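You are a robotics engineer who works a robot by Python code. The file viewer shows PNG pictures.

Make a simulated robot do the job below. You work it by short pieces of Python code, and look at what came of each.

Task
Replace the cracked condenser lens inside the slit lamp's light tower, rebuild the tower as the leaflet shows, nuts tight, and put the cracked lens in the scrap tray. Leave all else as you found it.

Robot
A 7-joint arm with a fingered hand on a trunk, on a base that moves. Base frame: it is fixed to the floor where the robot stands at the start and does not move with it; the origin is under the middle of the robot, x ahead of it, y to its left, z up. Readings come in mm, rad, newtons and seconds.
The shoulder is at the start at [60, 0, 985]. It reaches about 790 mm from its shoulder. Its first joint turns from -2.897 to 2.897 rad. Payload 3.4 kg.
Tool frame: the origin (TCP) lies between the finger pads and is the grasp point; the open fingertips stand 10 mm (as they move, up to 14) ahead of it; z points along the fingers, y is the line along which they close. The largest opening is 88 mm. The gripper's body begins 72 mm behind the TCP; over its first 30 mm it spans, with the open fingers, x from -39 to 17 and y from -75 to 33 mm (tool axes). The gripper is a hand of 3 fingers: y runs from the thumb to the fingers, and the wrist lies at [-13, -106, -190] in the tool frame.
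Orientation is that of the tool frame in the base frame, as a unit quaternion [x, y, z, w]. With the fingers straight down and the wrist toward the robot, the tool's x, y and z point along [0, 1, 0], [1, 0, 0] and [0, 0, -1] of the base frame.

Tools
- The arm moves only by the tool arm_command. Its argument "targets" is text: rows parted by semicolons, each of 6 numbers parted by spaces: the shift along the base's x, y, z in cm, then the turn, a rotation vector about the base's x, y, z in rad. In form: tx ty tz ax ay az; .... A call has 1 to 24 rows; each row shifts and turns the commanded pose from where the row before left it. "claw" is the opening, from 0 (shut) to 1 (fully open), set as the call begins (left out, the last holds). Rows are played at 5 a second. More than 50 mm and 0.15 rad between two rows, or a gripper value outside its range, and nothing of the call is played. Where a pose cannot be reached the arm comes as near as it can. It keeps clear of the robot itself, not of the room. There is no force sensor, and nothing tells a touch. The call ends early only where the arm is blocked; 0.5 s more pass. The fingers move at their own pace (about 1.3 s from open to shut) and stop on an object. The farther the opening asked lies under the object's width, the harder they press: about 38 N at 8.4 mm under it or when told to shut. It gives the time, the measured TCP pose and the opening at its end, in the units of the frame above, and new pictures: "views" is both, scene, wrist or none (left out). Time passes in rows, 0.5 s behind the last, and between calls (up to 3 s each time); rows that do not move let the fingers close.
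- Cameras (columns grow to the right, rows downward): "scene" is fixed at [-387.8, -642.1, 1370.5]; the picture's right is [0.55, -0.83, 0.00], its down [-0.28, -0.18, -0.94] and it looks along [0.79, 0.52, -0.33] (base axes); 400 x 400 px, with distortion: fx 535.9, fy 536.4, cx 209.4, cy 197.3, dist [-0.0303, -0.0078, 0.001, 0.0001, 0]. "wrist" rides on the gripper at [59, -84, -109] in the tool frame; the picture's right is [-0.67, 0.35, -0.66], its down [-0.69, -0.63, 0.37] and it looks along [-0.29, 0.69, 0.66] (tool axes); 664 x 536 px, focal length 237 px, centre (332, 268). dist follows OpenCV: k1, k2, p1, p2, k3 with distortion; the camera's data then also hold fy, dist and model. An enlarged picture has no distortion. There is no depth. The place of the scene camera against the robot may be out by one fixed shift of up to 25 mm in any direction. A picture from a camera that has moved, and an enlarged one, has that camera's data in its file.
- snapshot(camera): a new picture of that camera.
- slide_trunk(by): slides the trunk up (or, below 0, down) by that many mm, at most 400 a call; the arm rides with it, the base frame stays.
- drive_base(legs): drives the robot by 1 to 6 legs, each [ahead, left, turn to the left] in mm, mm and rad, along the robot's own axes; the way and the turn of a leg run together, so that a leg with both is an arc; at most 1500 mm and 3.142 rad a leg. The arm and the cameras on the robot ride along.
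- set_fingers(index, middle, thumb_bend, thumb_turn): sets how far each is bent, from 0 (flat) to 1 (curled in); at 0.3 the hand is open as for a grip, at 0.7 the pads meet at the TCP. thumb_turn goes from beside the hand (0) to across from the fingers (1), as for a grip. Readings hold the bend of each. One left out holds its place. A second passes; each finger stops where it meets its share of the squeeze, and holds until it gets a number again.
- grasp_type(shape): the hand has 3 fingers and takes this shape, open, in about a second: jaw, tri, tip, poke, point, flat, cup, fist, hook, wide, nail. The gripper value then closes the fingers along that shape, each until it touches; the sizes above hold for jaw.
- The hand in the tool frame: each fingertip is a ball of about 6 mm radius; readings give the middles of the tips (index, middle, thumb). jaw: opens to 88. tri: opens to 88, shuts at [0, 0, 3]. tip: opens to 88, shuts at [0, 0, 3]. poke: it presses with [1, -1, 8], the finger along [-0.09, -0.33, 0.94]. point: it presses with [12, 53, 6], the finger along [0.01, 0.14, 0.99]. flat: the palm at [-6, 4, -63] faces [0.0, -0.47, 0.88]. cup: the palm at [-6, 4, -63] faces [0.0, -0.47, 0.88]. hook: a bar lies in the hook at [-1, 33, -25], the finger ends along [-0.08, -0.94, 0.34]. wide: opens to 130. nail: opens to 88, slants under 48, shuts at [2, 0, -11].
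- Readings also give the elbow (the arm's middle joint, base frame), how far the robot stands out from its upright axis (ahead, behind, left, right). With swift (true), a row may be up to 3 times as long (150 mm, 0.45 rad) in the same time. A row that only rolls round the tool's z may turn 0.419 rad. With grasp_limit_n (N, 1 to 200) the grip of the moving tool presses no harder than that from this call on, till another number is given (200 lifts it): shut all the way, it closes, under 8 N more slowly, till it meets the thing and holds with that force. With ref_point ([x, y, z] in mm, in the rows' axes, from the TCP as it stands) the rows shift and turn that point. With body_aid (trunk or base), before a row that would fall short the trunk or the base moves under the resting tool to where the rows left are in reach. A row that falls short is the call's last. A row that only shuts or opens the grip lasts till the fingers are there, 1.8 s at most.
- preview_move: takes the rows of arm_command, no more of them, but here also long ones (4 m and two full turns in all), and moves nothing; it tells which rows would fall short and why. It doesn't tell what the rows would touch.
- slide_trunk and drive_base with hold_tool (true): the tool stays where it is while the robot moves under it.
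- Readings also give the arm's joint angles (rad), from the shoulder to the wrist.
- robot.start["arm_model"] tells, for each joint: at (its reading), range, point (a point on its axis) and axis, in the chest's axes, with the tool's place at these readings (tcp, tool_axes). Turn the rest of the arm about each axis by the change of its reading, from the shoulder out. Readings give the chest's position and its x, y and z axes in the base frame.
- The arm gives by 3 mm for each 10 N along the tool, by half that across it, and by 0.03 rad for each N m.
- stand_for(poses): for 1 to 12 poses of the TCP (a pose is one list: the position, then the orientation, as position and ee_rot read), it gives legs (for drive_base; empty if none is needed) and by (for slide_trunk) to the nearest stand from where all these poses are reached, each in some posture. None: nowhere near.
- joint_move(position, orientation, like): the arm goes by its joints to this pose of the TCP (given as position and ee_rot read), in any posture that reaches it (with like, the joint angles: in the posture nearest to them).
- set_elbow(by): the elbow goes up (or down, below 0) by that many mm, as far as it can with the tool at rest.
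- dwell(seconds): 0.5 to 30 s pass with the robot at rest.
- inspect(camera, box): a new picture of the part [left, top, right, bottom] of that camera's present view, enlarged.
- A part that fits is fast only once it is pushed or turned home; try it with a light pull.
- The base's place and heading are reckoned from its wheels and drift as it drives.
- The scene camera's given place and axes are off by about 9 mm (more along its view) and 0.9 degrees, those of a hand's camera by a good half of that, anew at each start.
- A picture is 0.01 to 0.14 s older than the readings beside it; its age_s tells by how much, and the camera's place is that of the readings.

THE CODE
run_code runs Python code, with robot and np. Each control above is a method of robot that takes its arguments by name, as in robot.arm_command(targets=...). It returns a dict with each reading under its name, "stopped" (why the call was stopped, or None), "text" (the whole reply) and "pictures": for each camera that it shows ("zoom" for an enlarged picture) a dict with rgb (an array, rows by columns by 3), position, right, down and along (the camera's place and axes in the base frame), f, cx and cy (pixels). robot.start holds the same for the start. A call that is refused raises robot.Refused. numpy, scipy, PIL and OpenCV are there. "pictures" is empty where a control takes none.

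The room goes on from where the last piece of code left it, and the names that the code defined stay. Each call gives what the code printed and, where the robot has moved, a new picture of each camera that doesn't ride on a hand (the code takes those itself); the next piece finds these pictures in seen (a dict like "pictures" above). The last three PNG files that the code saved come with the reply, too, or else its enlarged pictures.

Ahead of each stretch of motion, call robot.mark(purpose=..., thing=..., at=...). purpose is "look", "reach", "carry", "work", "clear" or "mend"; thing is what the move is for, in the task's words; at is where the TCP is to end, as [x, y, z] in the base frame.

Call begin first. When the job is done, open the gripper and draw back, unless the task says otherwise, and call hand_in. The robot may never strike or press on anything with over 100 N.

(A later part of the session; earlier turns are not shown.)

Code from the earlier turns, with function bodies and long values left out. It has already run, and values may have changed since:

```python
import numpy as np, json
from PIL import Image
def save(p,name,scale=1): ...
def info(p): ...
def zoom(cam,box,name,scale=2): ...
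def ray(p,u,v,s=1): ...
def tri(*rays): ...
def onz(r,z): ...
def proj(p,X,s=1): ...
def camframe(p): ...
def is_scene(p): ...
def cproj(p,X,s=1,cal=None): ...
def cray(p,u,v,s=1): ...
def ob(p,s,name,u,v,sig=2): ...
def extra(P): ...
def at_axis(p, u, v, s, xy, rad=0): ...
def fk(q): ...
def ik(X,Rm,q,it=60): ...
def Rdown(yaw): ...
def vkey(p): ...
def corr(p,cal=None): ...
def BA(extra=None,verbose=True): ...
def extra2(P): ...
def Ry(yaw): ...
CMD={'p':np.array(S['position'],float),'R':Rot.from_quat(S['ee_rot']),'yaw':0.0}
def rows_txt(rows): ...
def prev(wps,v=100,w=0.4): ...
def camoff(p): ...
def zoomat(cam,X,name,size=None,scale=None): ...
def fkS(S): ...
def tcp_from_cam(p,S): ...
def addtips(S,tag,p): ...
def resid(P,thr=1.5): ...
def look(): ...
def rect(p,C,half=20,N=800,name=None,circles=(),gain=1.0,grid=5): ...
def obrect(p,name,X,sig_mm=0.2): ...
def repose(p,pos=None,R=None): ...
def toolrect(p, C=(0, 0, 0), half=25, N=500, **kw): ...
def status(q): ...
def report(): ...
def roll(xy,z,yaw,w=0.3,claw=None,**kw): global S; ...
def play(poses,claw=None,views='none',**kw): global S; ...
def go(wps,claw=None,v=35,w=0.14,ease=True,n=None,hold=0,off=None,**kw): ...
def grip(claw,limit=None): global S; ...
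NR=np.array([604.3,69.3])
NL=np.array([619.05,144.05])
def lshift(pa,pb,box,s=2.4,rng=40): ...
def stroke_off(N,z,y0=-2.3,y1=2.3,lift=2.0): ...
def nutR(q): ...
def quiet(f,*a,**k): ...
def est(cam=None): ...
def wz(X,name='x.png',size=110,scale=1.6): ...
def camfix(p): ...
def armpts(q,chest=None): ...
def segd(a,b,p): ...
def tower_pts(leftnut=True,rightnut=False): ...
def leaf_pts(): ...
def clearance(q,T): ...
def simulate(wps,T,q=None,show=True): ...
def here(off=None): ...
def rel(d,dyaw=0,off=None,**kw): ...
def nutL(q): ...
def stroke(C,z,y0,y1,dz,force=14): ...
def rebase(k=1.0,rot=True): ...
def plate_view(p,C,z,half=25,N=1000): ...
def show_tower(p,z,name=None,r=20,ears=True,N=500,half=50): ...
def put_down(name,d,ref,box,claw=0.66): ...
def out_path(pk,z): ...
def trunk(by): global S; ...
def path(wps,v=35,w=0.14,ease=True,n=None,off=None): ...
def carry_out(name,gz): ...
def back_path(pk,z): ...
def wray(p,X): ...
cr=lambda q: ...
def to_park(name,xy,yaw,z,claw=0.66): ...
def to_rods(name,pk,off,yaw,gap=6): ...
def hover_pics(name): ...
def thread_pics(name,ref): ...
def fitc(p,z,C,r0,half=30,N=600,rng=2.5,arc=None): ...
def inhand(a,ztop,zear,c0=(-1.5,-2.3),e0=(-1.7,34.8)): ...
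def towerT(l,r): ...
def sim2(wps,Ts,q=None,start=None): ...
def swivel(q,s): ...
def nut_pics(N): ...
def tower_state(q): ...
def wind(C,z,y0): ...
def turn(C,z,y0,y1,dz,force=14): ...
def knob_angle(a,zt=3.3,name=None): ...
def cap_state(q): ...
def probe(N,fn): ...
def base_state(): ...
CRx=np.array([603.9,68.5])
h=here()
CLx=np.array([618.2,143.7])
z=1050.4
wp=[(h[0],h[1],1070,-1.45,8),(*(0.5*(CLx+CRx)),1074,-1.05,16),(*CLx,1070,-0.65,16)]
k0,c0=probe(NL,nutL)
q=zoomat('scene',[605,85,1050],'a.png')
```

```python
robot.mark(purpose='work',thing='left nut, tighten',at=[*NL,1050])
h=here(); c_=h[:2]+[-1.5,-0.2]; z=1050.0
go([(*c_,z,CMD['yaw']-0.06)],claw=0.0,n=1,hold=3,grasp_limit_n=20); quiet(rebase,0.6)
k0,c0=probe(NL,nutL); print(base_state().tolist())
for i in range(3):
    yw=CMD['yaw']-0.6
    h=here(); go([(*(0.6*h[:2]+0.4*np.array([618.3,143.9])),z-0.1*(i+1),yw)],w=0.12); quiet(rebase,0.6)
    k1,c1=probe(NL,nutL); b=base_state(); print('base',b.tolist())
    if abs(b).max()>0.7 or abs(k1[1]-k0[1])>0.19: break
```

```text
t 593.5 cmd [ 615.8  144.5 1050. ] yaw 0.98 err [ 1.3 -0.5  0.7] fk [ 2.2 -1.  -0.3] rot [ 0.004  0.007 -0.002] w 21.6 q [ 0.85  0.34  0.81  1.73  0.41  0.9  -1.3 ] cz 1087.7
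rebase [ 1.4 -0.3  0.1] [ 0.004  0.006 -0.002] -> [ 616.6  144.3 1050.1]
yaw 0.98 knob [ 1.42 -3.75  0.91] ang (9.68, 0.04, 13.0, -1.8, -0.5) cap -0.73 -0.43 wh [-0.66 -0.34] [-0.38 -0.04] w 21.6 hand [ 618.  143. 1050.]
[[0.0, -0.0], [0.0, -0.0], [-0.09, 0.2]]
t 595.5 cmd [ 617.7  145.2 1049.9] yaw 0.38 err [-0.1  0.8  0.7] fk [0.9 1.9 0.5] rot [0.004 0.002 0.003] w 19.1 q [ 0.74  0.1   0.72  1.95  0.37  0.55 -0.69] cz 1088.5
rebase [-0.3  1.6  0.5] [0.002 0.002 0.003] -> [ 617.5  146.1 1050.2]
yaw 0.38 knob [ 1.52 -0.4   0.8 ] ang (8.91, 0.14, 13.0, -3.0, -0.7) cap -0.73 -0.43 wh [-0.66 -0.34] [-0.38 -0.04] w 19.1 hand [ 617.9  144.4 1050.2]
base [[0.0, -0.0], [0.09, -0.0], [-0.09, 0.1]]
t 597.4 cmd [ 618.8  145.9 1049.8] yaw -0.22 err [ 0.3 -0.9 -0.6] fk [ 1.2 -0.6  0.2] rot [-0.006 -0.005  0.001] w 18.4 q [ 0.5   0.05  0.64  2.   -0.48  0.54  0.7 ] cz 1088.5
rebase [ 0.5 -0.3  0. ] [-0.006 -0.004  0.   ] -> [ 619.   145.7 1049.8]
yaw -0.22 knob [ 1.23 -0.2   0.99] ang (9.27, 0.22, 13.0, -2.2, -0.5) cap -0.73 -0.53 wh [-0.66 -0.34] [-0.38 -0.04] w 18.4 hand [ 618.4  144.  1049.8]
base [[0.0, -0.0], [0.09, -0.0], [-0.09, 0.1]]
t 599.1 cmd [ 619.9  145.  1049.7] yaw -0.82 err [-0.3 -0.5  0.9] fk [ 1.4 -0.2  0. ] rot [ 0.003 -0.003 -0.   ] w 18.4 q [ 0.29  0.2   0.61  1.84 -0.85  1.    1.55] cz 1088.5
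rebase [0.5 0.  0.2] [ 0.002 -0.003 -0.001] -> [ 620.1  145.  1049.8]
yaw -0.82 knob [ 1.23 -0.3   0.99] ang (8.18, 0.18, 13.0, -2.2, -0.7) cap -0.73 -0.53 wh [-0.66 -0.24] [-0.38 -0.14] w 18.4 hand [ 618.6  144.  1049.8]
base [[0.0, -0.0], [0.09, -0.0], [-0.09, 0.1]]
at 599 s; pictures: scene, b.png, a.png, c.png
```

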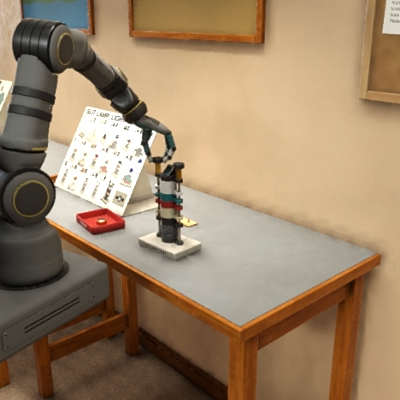

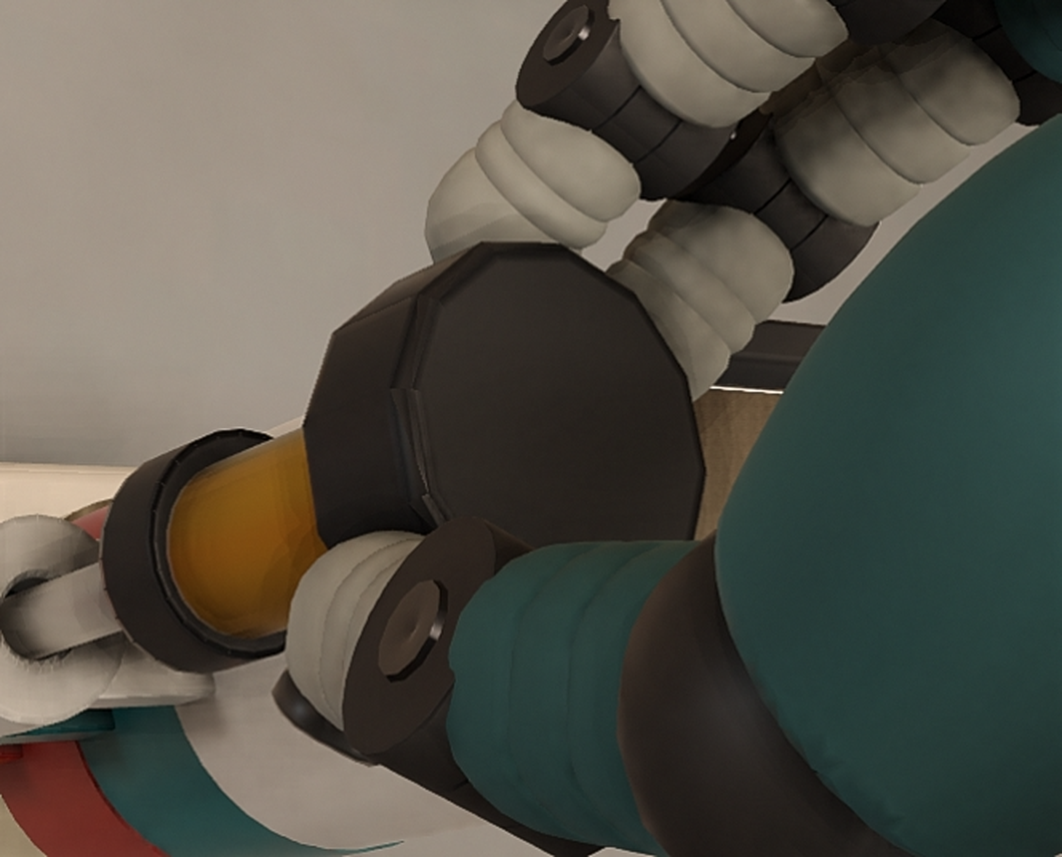

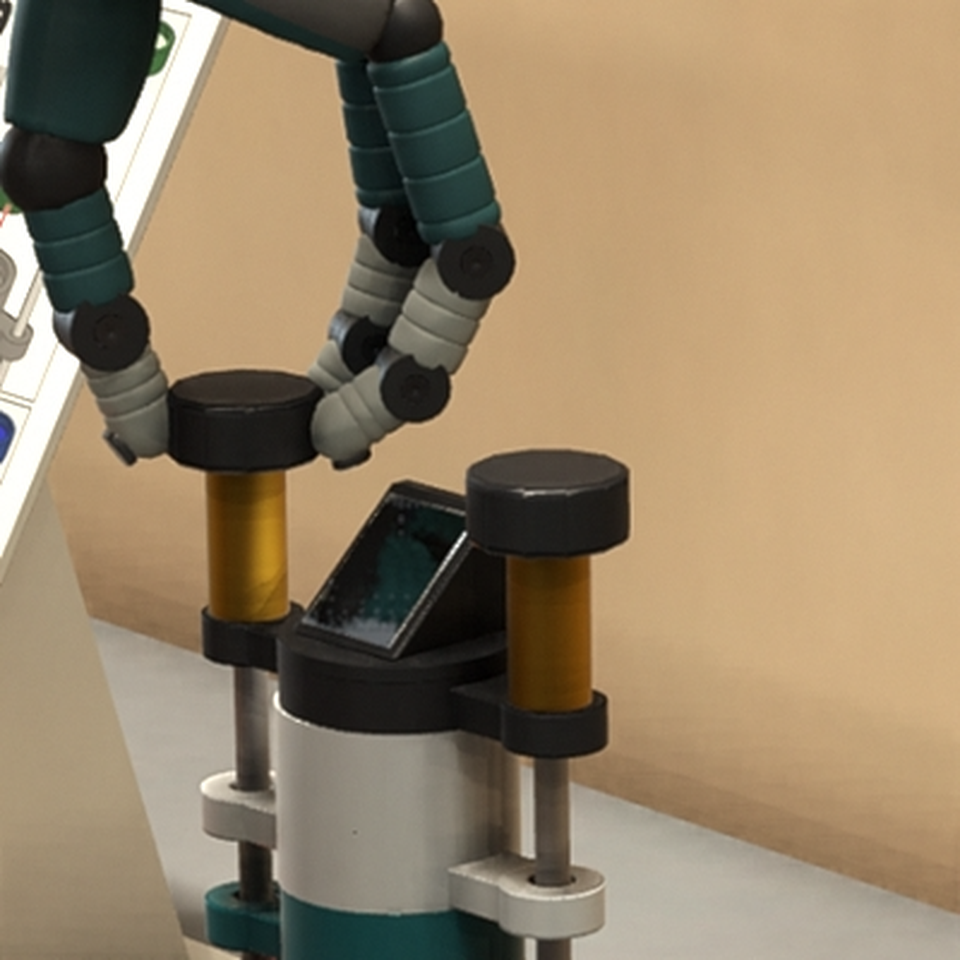

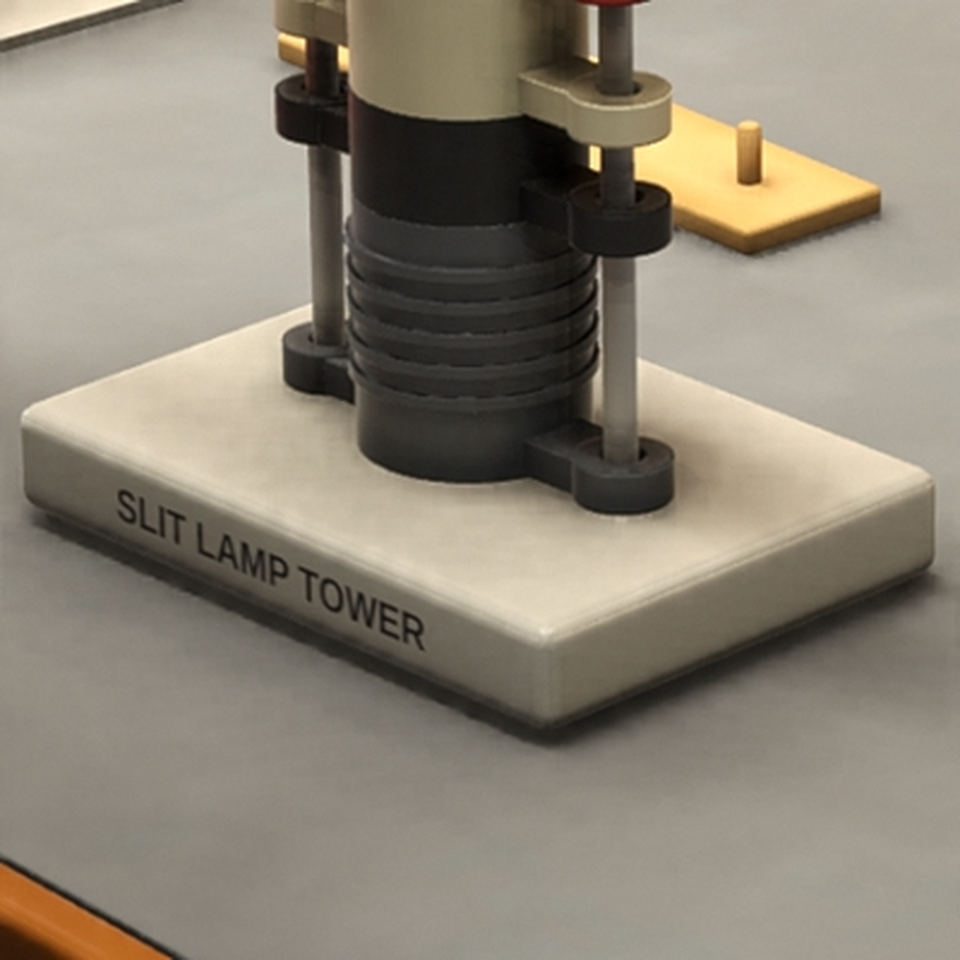

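```python
h=here(); go([(h[0]+0.2,h[1]-0.6,h[2]-0.1,CMD['yaw']-0.78)],w=0.12); quiet(rebase,0.6)
k1,c1=probe(NL,nutL); b=base_state(); print('base',b.tolist())
```

```text
t 601.1 cmd [ 620.6  143.  1049.7] yaw -1.6 err [ 1.2 -0.5  0.7] fk [ 2.2 -0.5 -0.2] rot [-0.    -0.002  0.007] w 18.4 q [ 0.09  0.52  0.53  1.43 -0.83  1.6   2.14] cz 1087.6
rebase [ 1.1 -0.1 -0. ] [ 0.    -0.002  0.005] -> [ 621.3  143.  1049.7]
yaw -1.60 knob [ 1.42 -2.67  0.83] ang (8.16, 0.24, 13.0, -2.6, -0.3) cap -0.73 -0.63 wh [-0.76 -0.24] [-0.57 -0.14] w 18.4 hand [ 619.5  143.3 1049.7]
base [[0.0, -0.0], [0.09, -0.0], [-0.09, 0.1]]
at 601 s; pictures: scene, b.png, a.png, c.png
```

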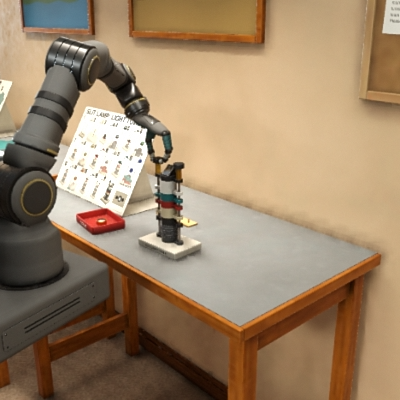

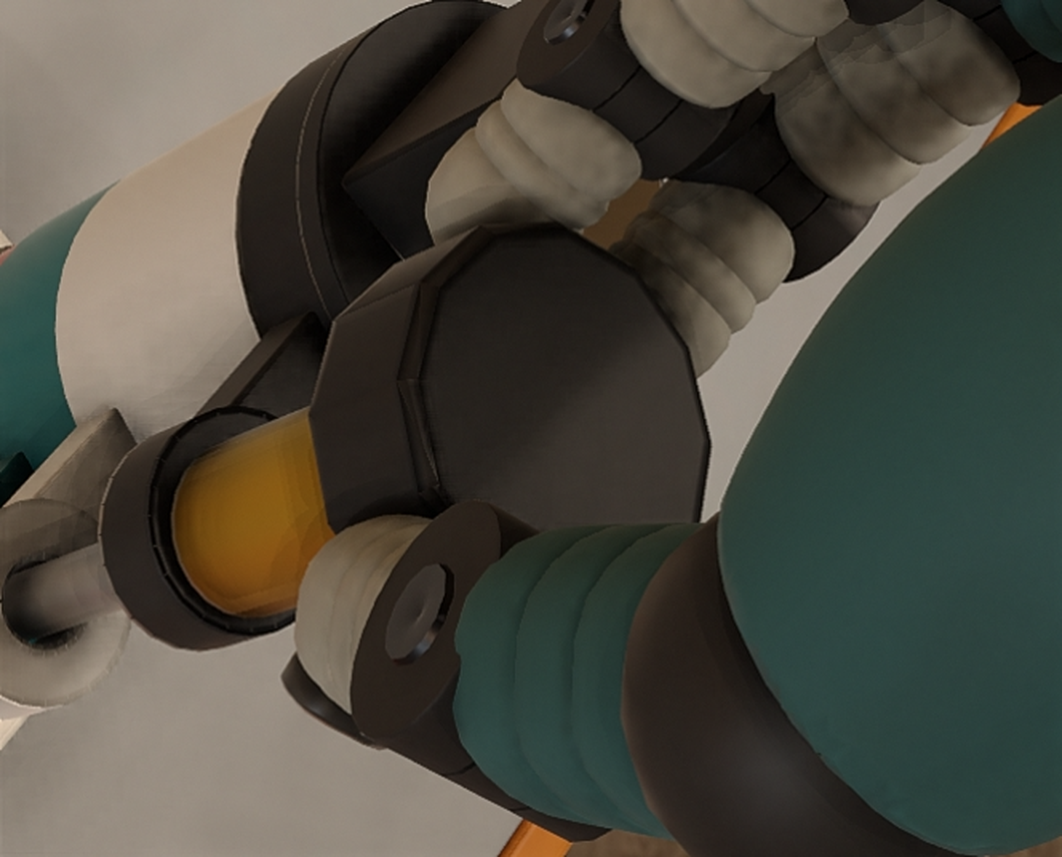

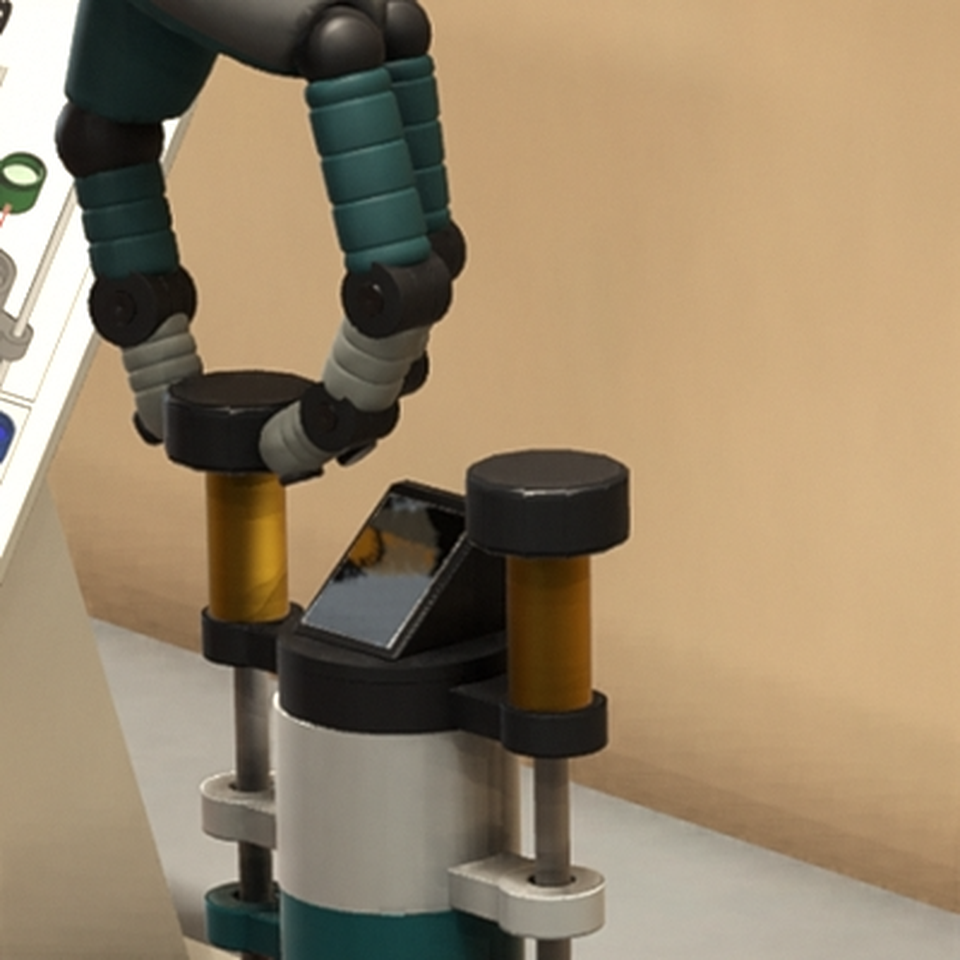

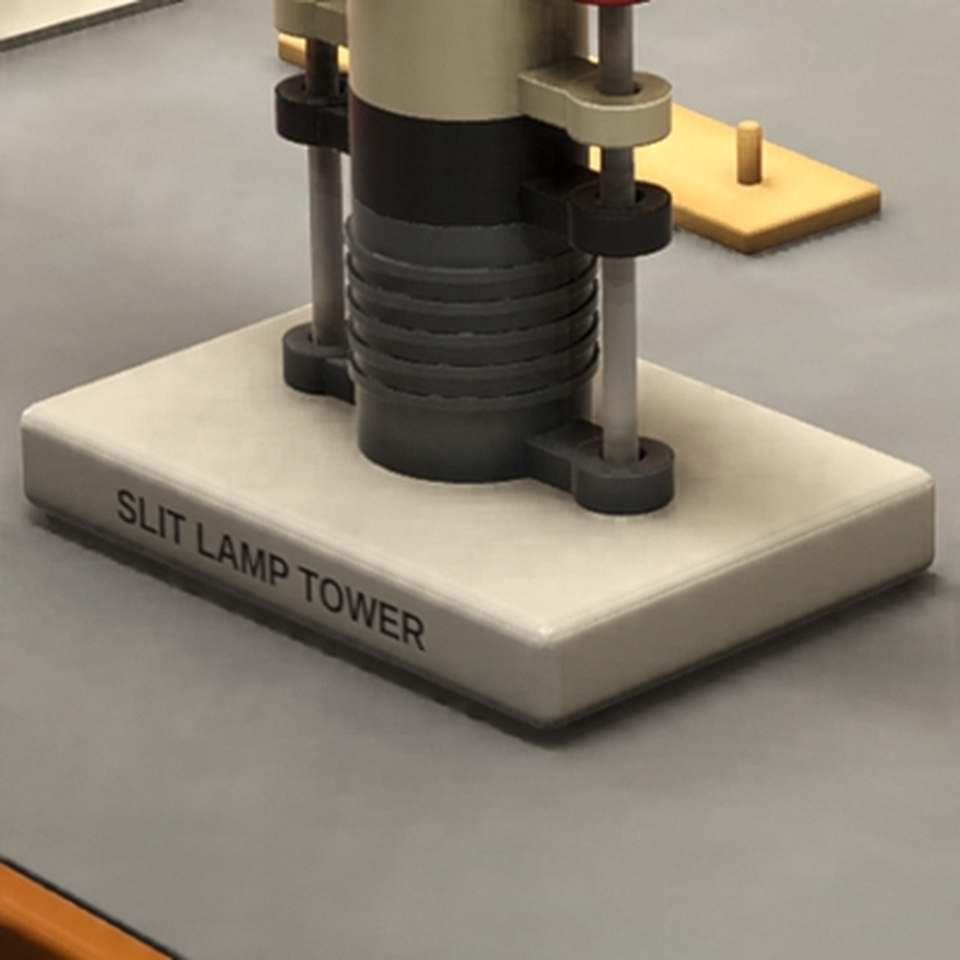

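```python
robot.mark(purpose='clear',thing='slit lamp tower',at=[500,170,1150])
grip(0.5)
h=here()
go([(h[0],h[1],1078,CMD['yaw']+0.2,9)],w=0.14)
wp=[(590,150,1120,-1.1),(500,175,1150,-0.6)]
print(sim2(wp,[towerT(True,True),leaf_pts()])[1])
go(wp,v=30,claw=1.0); rebase()
q=zoomat('scene',[605,85,1050],'a.png'); print('R',nutR(q),'L',nutL(q),cap_state(q)); print(base_state().tolist())
p=zoom('scene',[60,150,220,270],'c.png',2.4)
w=robot.snapshot(camera='wrist')['pictures']['wrist']; Image.fromarray(w['rgb']).resize((1328,1072),Image.BICUBIC).save('b.png')
```

```text
t 602.4 cmd [ 621.3  143.  1049.7] yaw -1.6 err [-0.4  0.4  0.1] fk [ 0.2  0.5 -0.5] rot [-0.    -0.003 -0.002] w 43.7 q [ 0.08  0.52  0.53  1.43 -0.82  1.61  2.15] cz 1087.6
   tips [[5.2, 28.6, 3.1], [-8.9, 28.3, 3.3], [-0.1, -29.1, 1.8]]
t 603.8 cmd [ 621.3  143.3 1078. ] yaw -1.4 err [0.3 0.8 0.4] fk [ 0.6  0.1 -0.4] rot [ 0.004  0.004 -0.006] w 44.2 q [ 0.13  0.41  0.56  1.48 -0.83  1.53  1.95] cz 1087.6
([{'fore': 203, 'wrist': 187, 'hand': 117, 'cam': 135}, {'fore': 293, 'wrist': 277, 'hand': 263, 'cam': 211}], array([ 106.,  144., 1338.]), array([ 0.19, -0.42,  0.49,  2.05, -0.35,  1.07,  1.01]))
t 605.8 cmd [ 501.3  176.3 1150. ] yaw -0.6 err [-1.2  0.7 -0.2] fk [-0.4 -0.8  1.7] rot [ 0.     0.    -0.003] w 82.1 q [ 0.2  -0.42  0.49  2.05 -0.34  1.07  1.01] cz 1089.9
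rebase [-1.1 -0.2  0.8] [-0.001  0.001 -0.004] -> [ 500.2  176.1 1150.8]
R [3.41 0.1  0.99] L [ 1.23 -0.4   0.99] {'capR': np.float64(-0.73), 'capL': np.float64(-0.73), 'whR': array([-0.76, -0.34]), 'whL': array([-0.28, -0.34])}
[[0.0, -0.0], [0.0, -0.0], [-0.09, 0.1]]
at 606 s; pictures: scene, a.png, c.png, b.png
```

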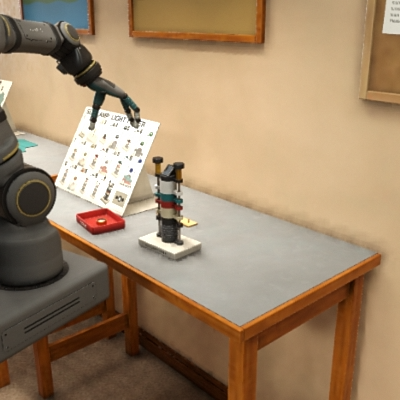

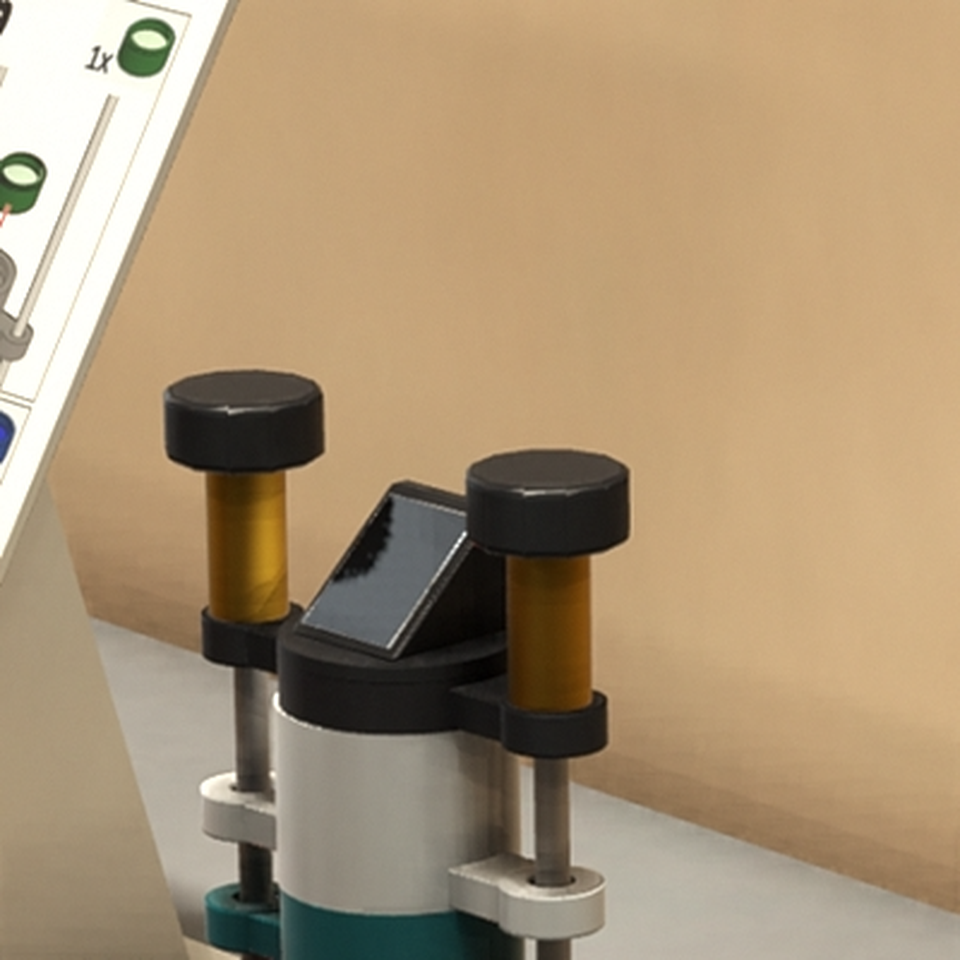

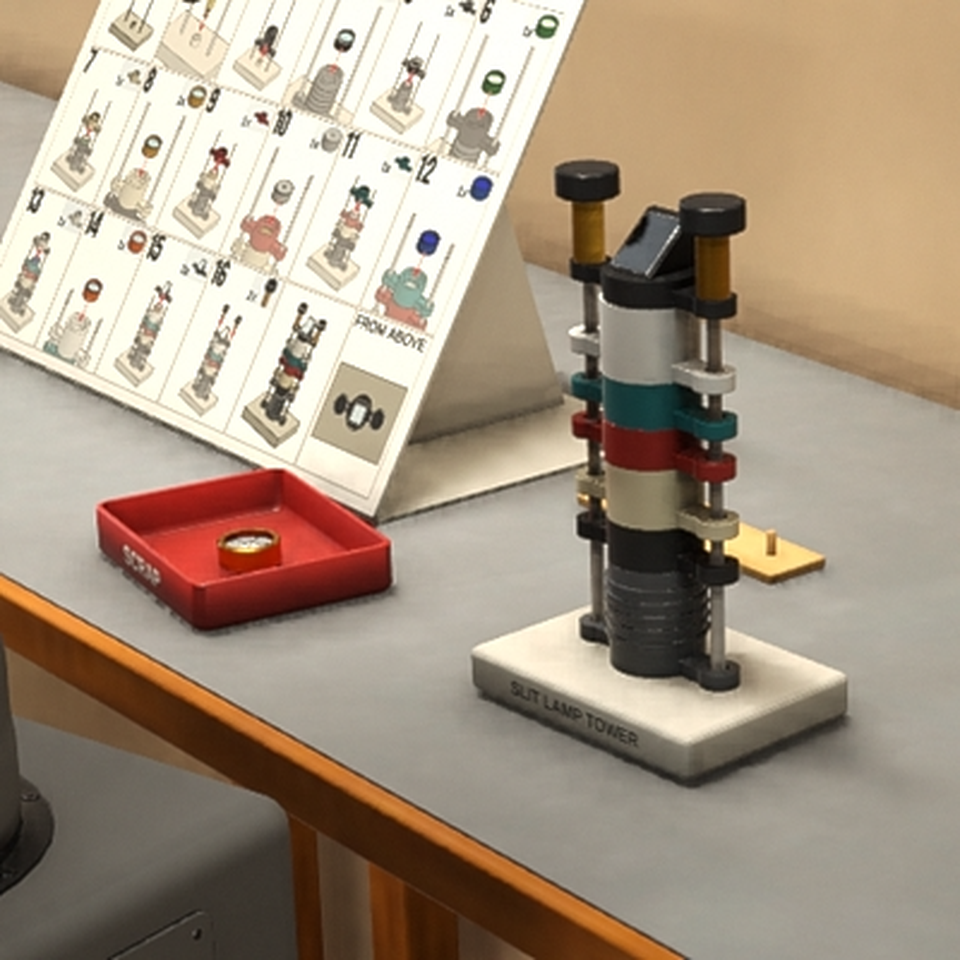

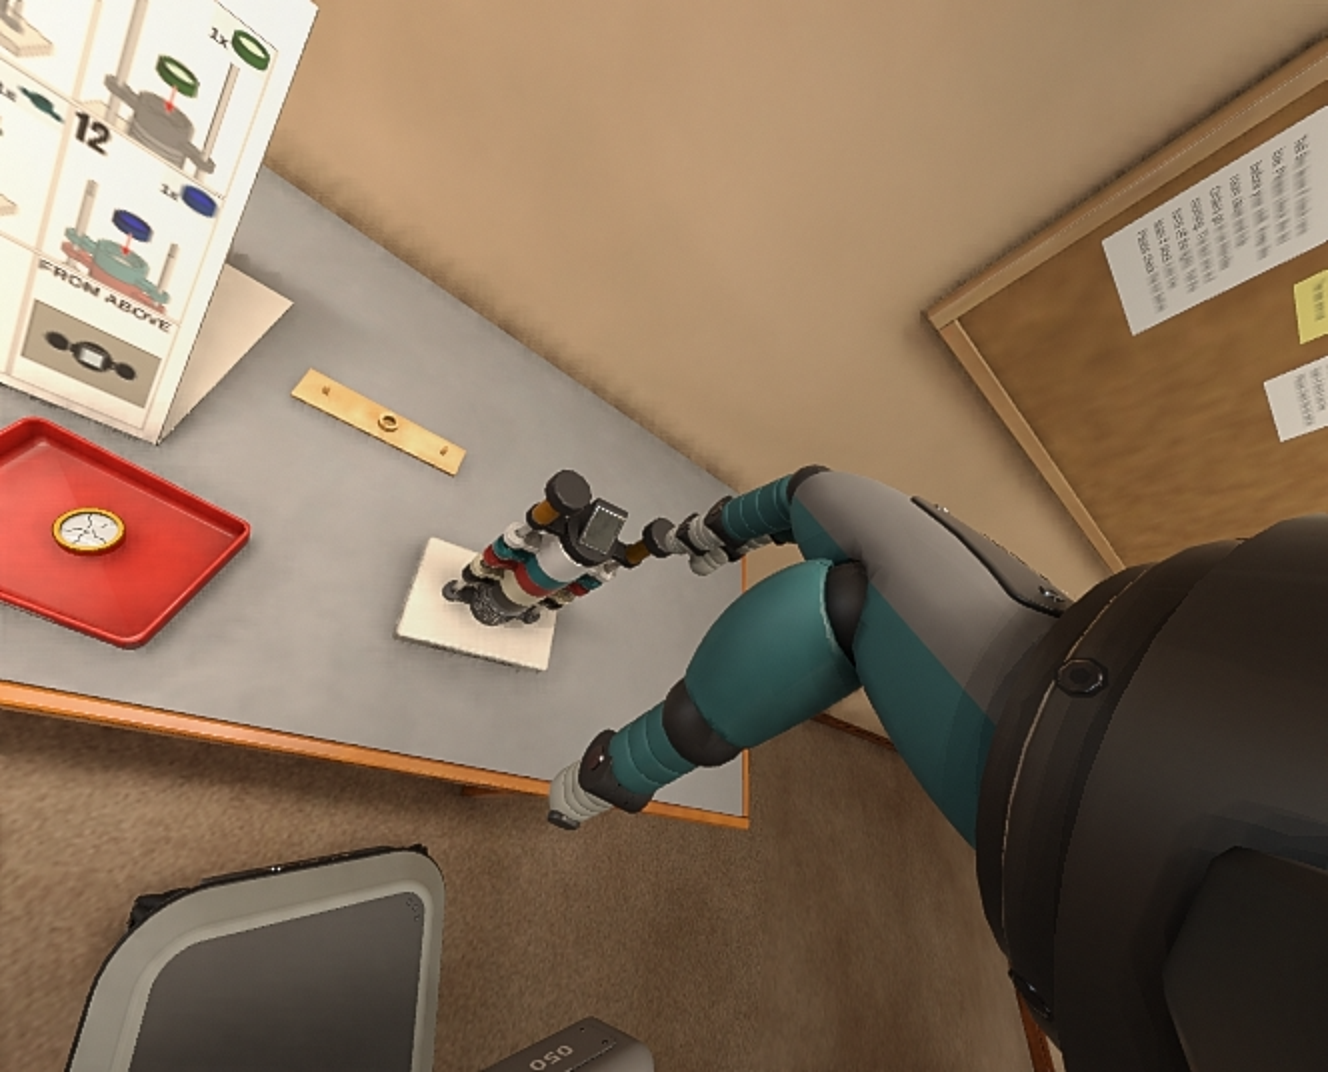

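```python
p=zoom('scene',[96,172,136,216],'a.png',2.4)
now=robot.snapshot(camera='scene')['pictures']['scene']['rgb']; st=robot.start['pictures']['scene']['rgb']
Image.fromarray(np.hstack([st[80:340,0:300],now[80:340,0:300]])).resize((1500,650),Image.BICUBIC).save('b.png')
w=zoom('wrist',[0,140,100,220],'c.png',1.6)
```

```text
at 606 s; pictures: a.png, b.png, c.png
```

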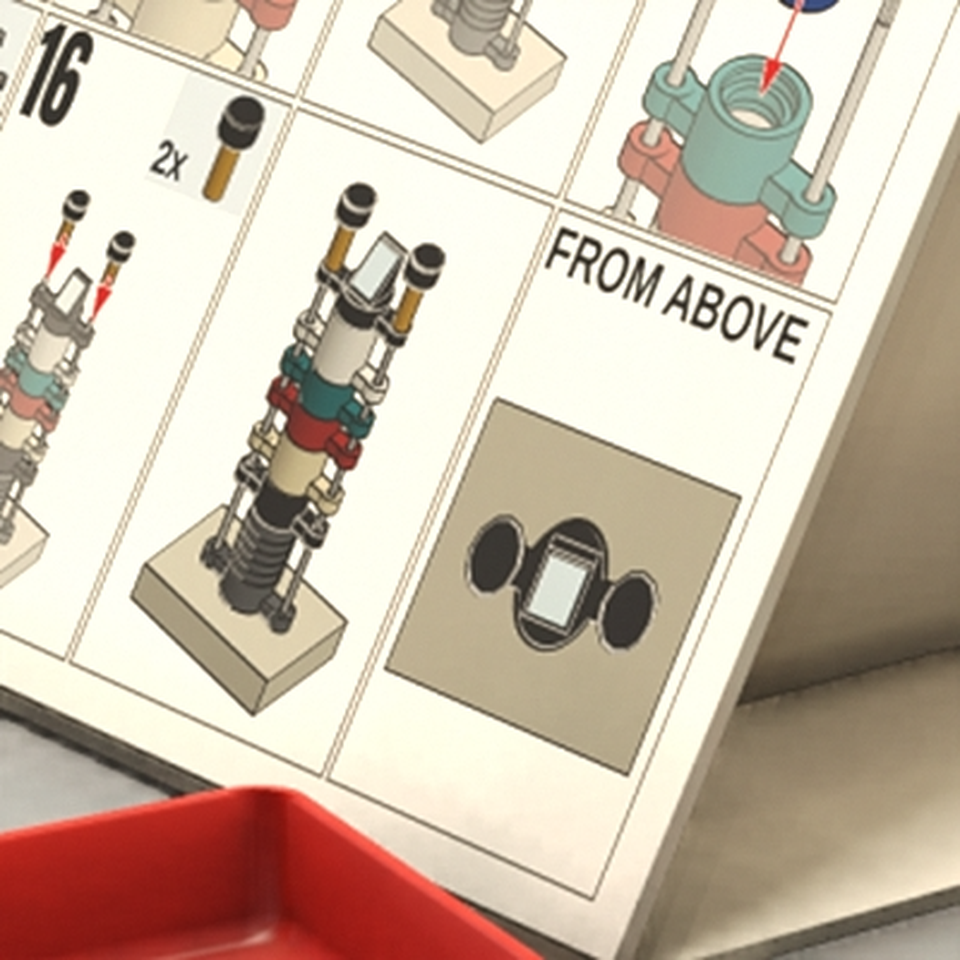

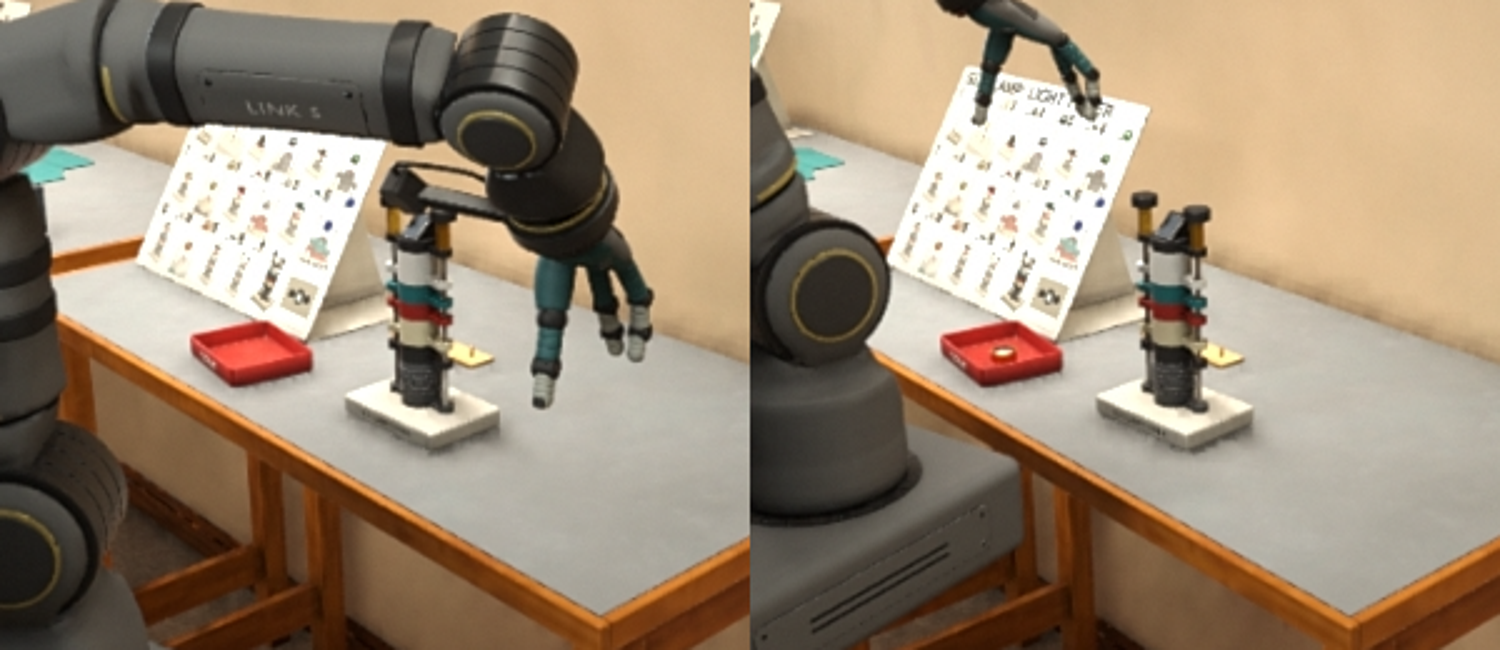

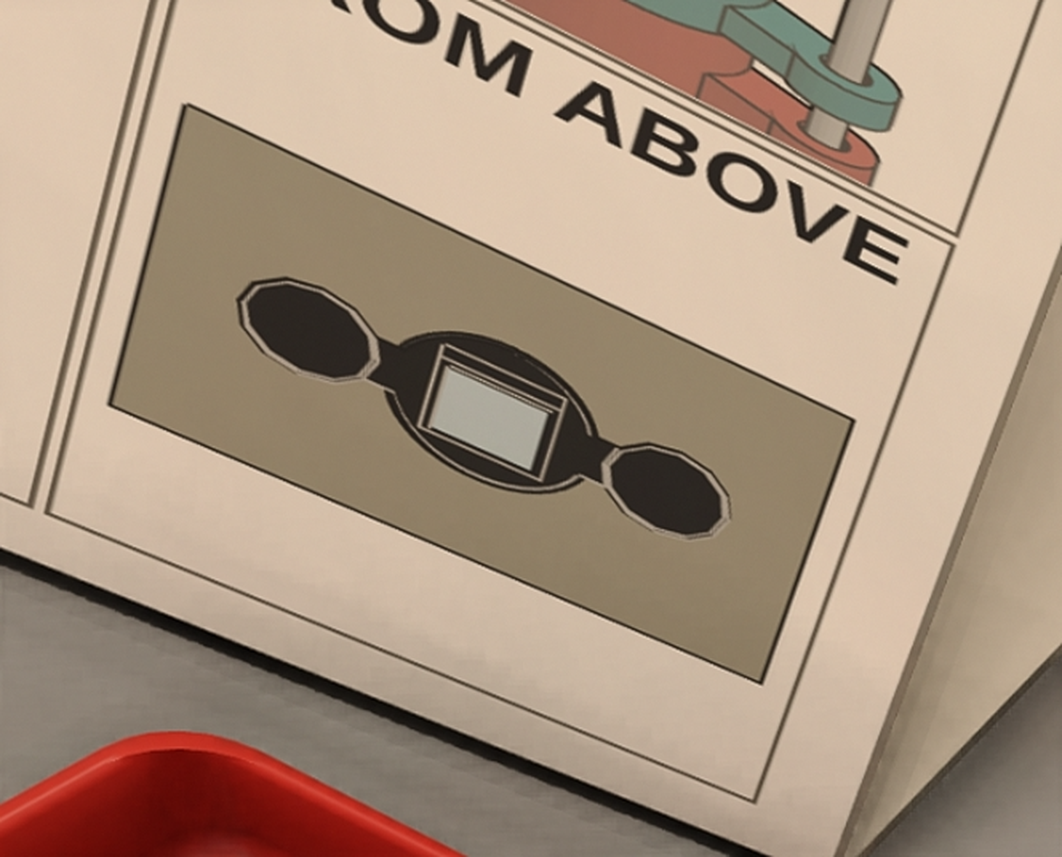

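Request:
hand_in()

```text
Handed in.
```

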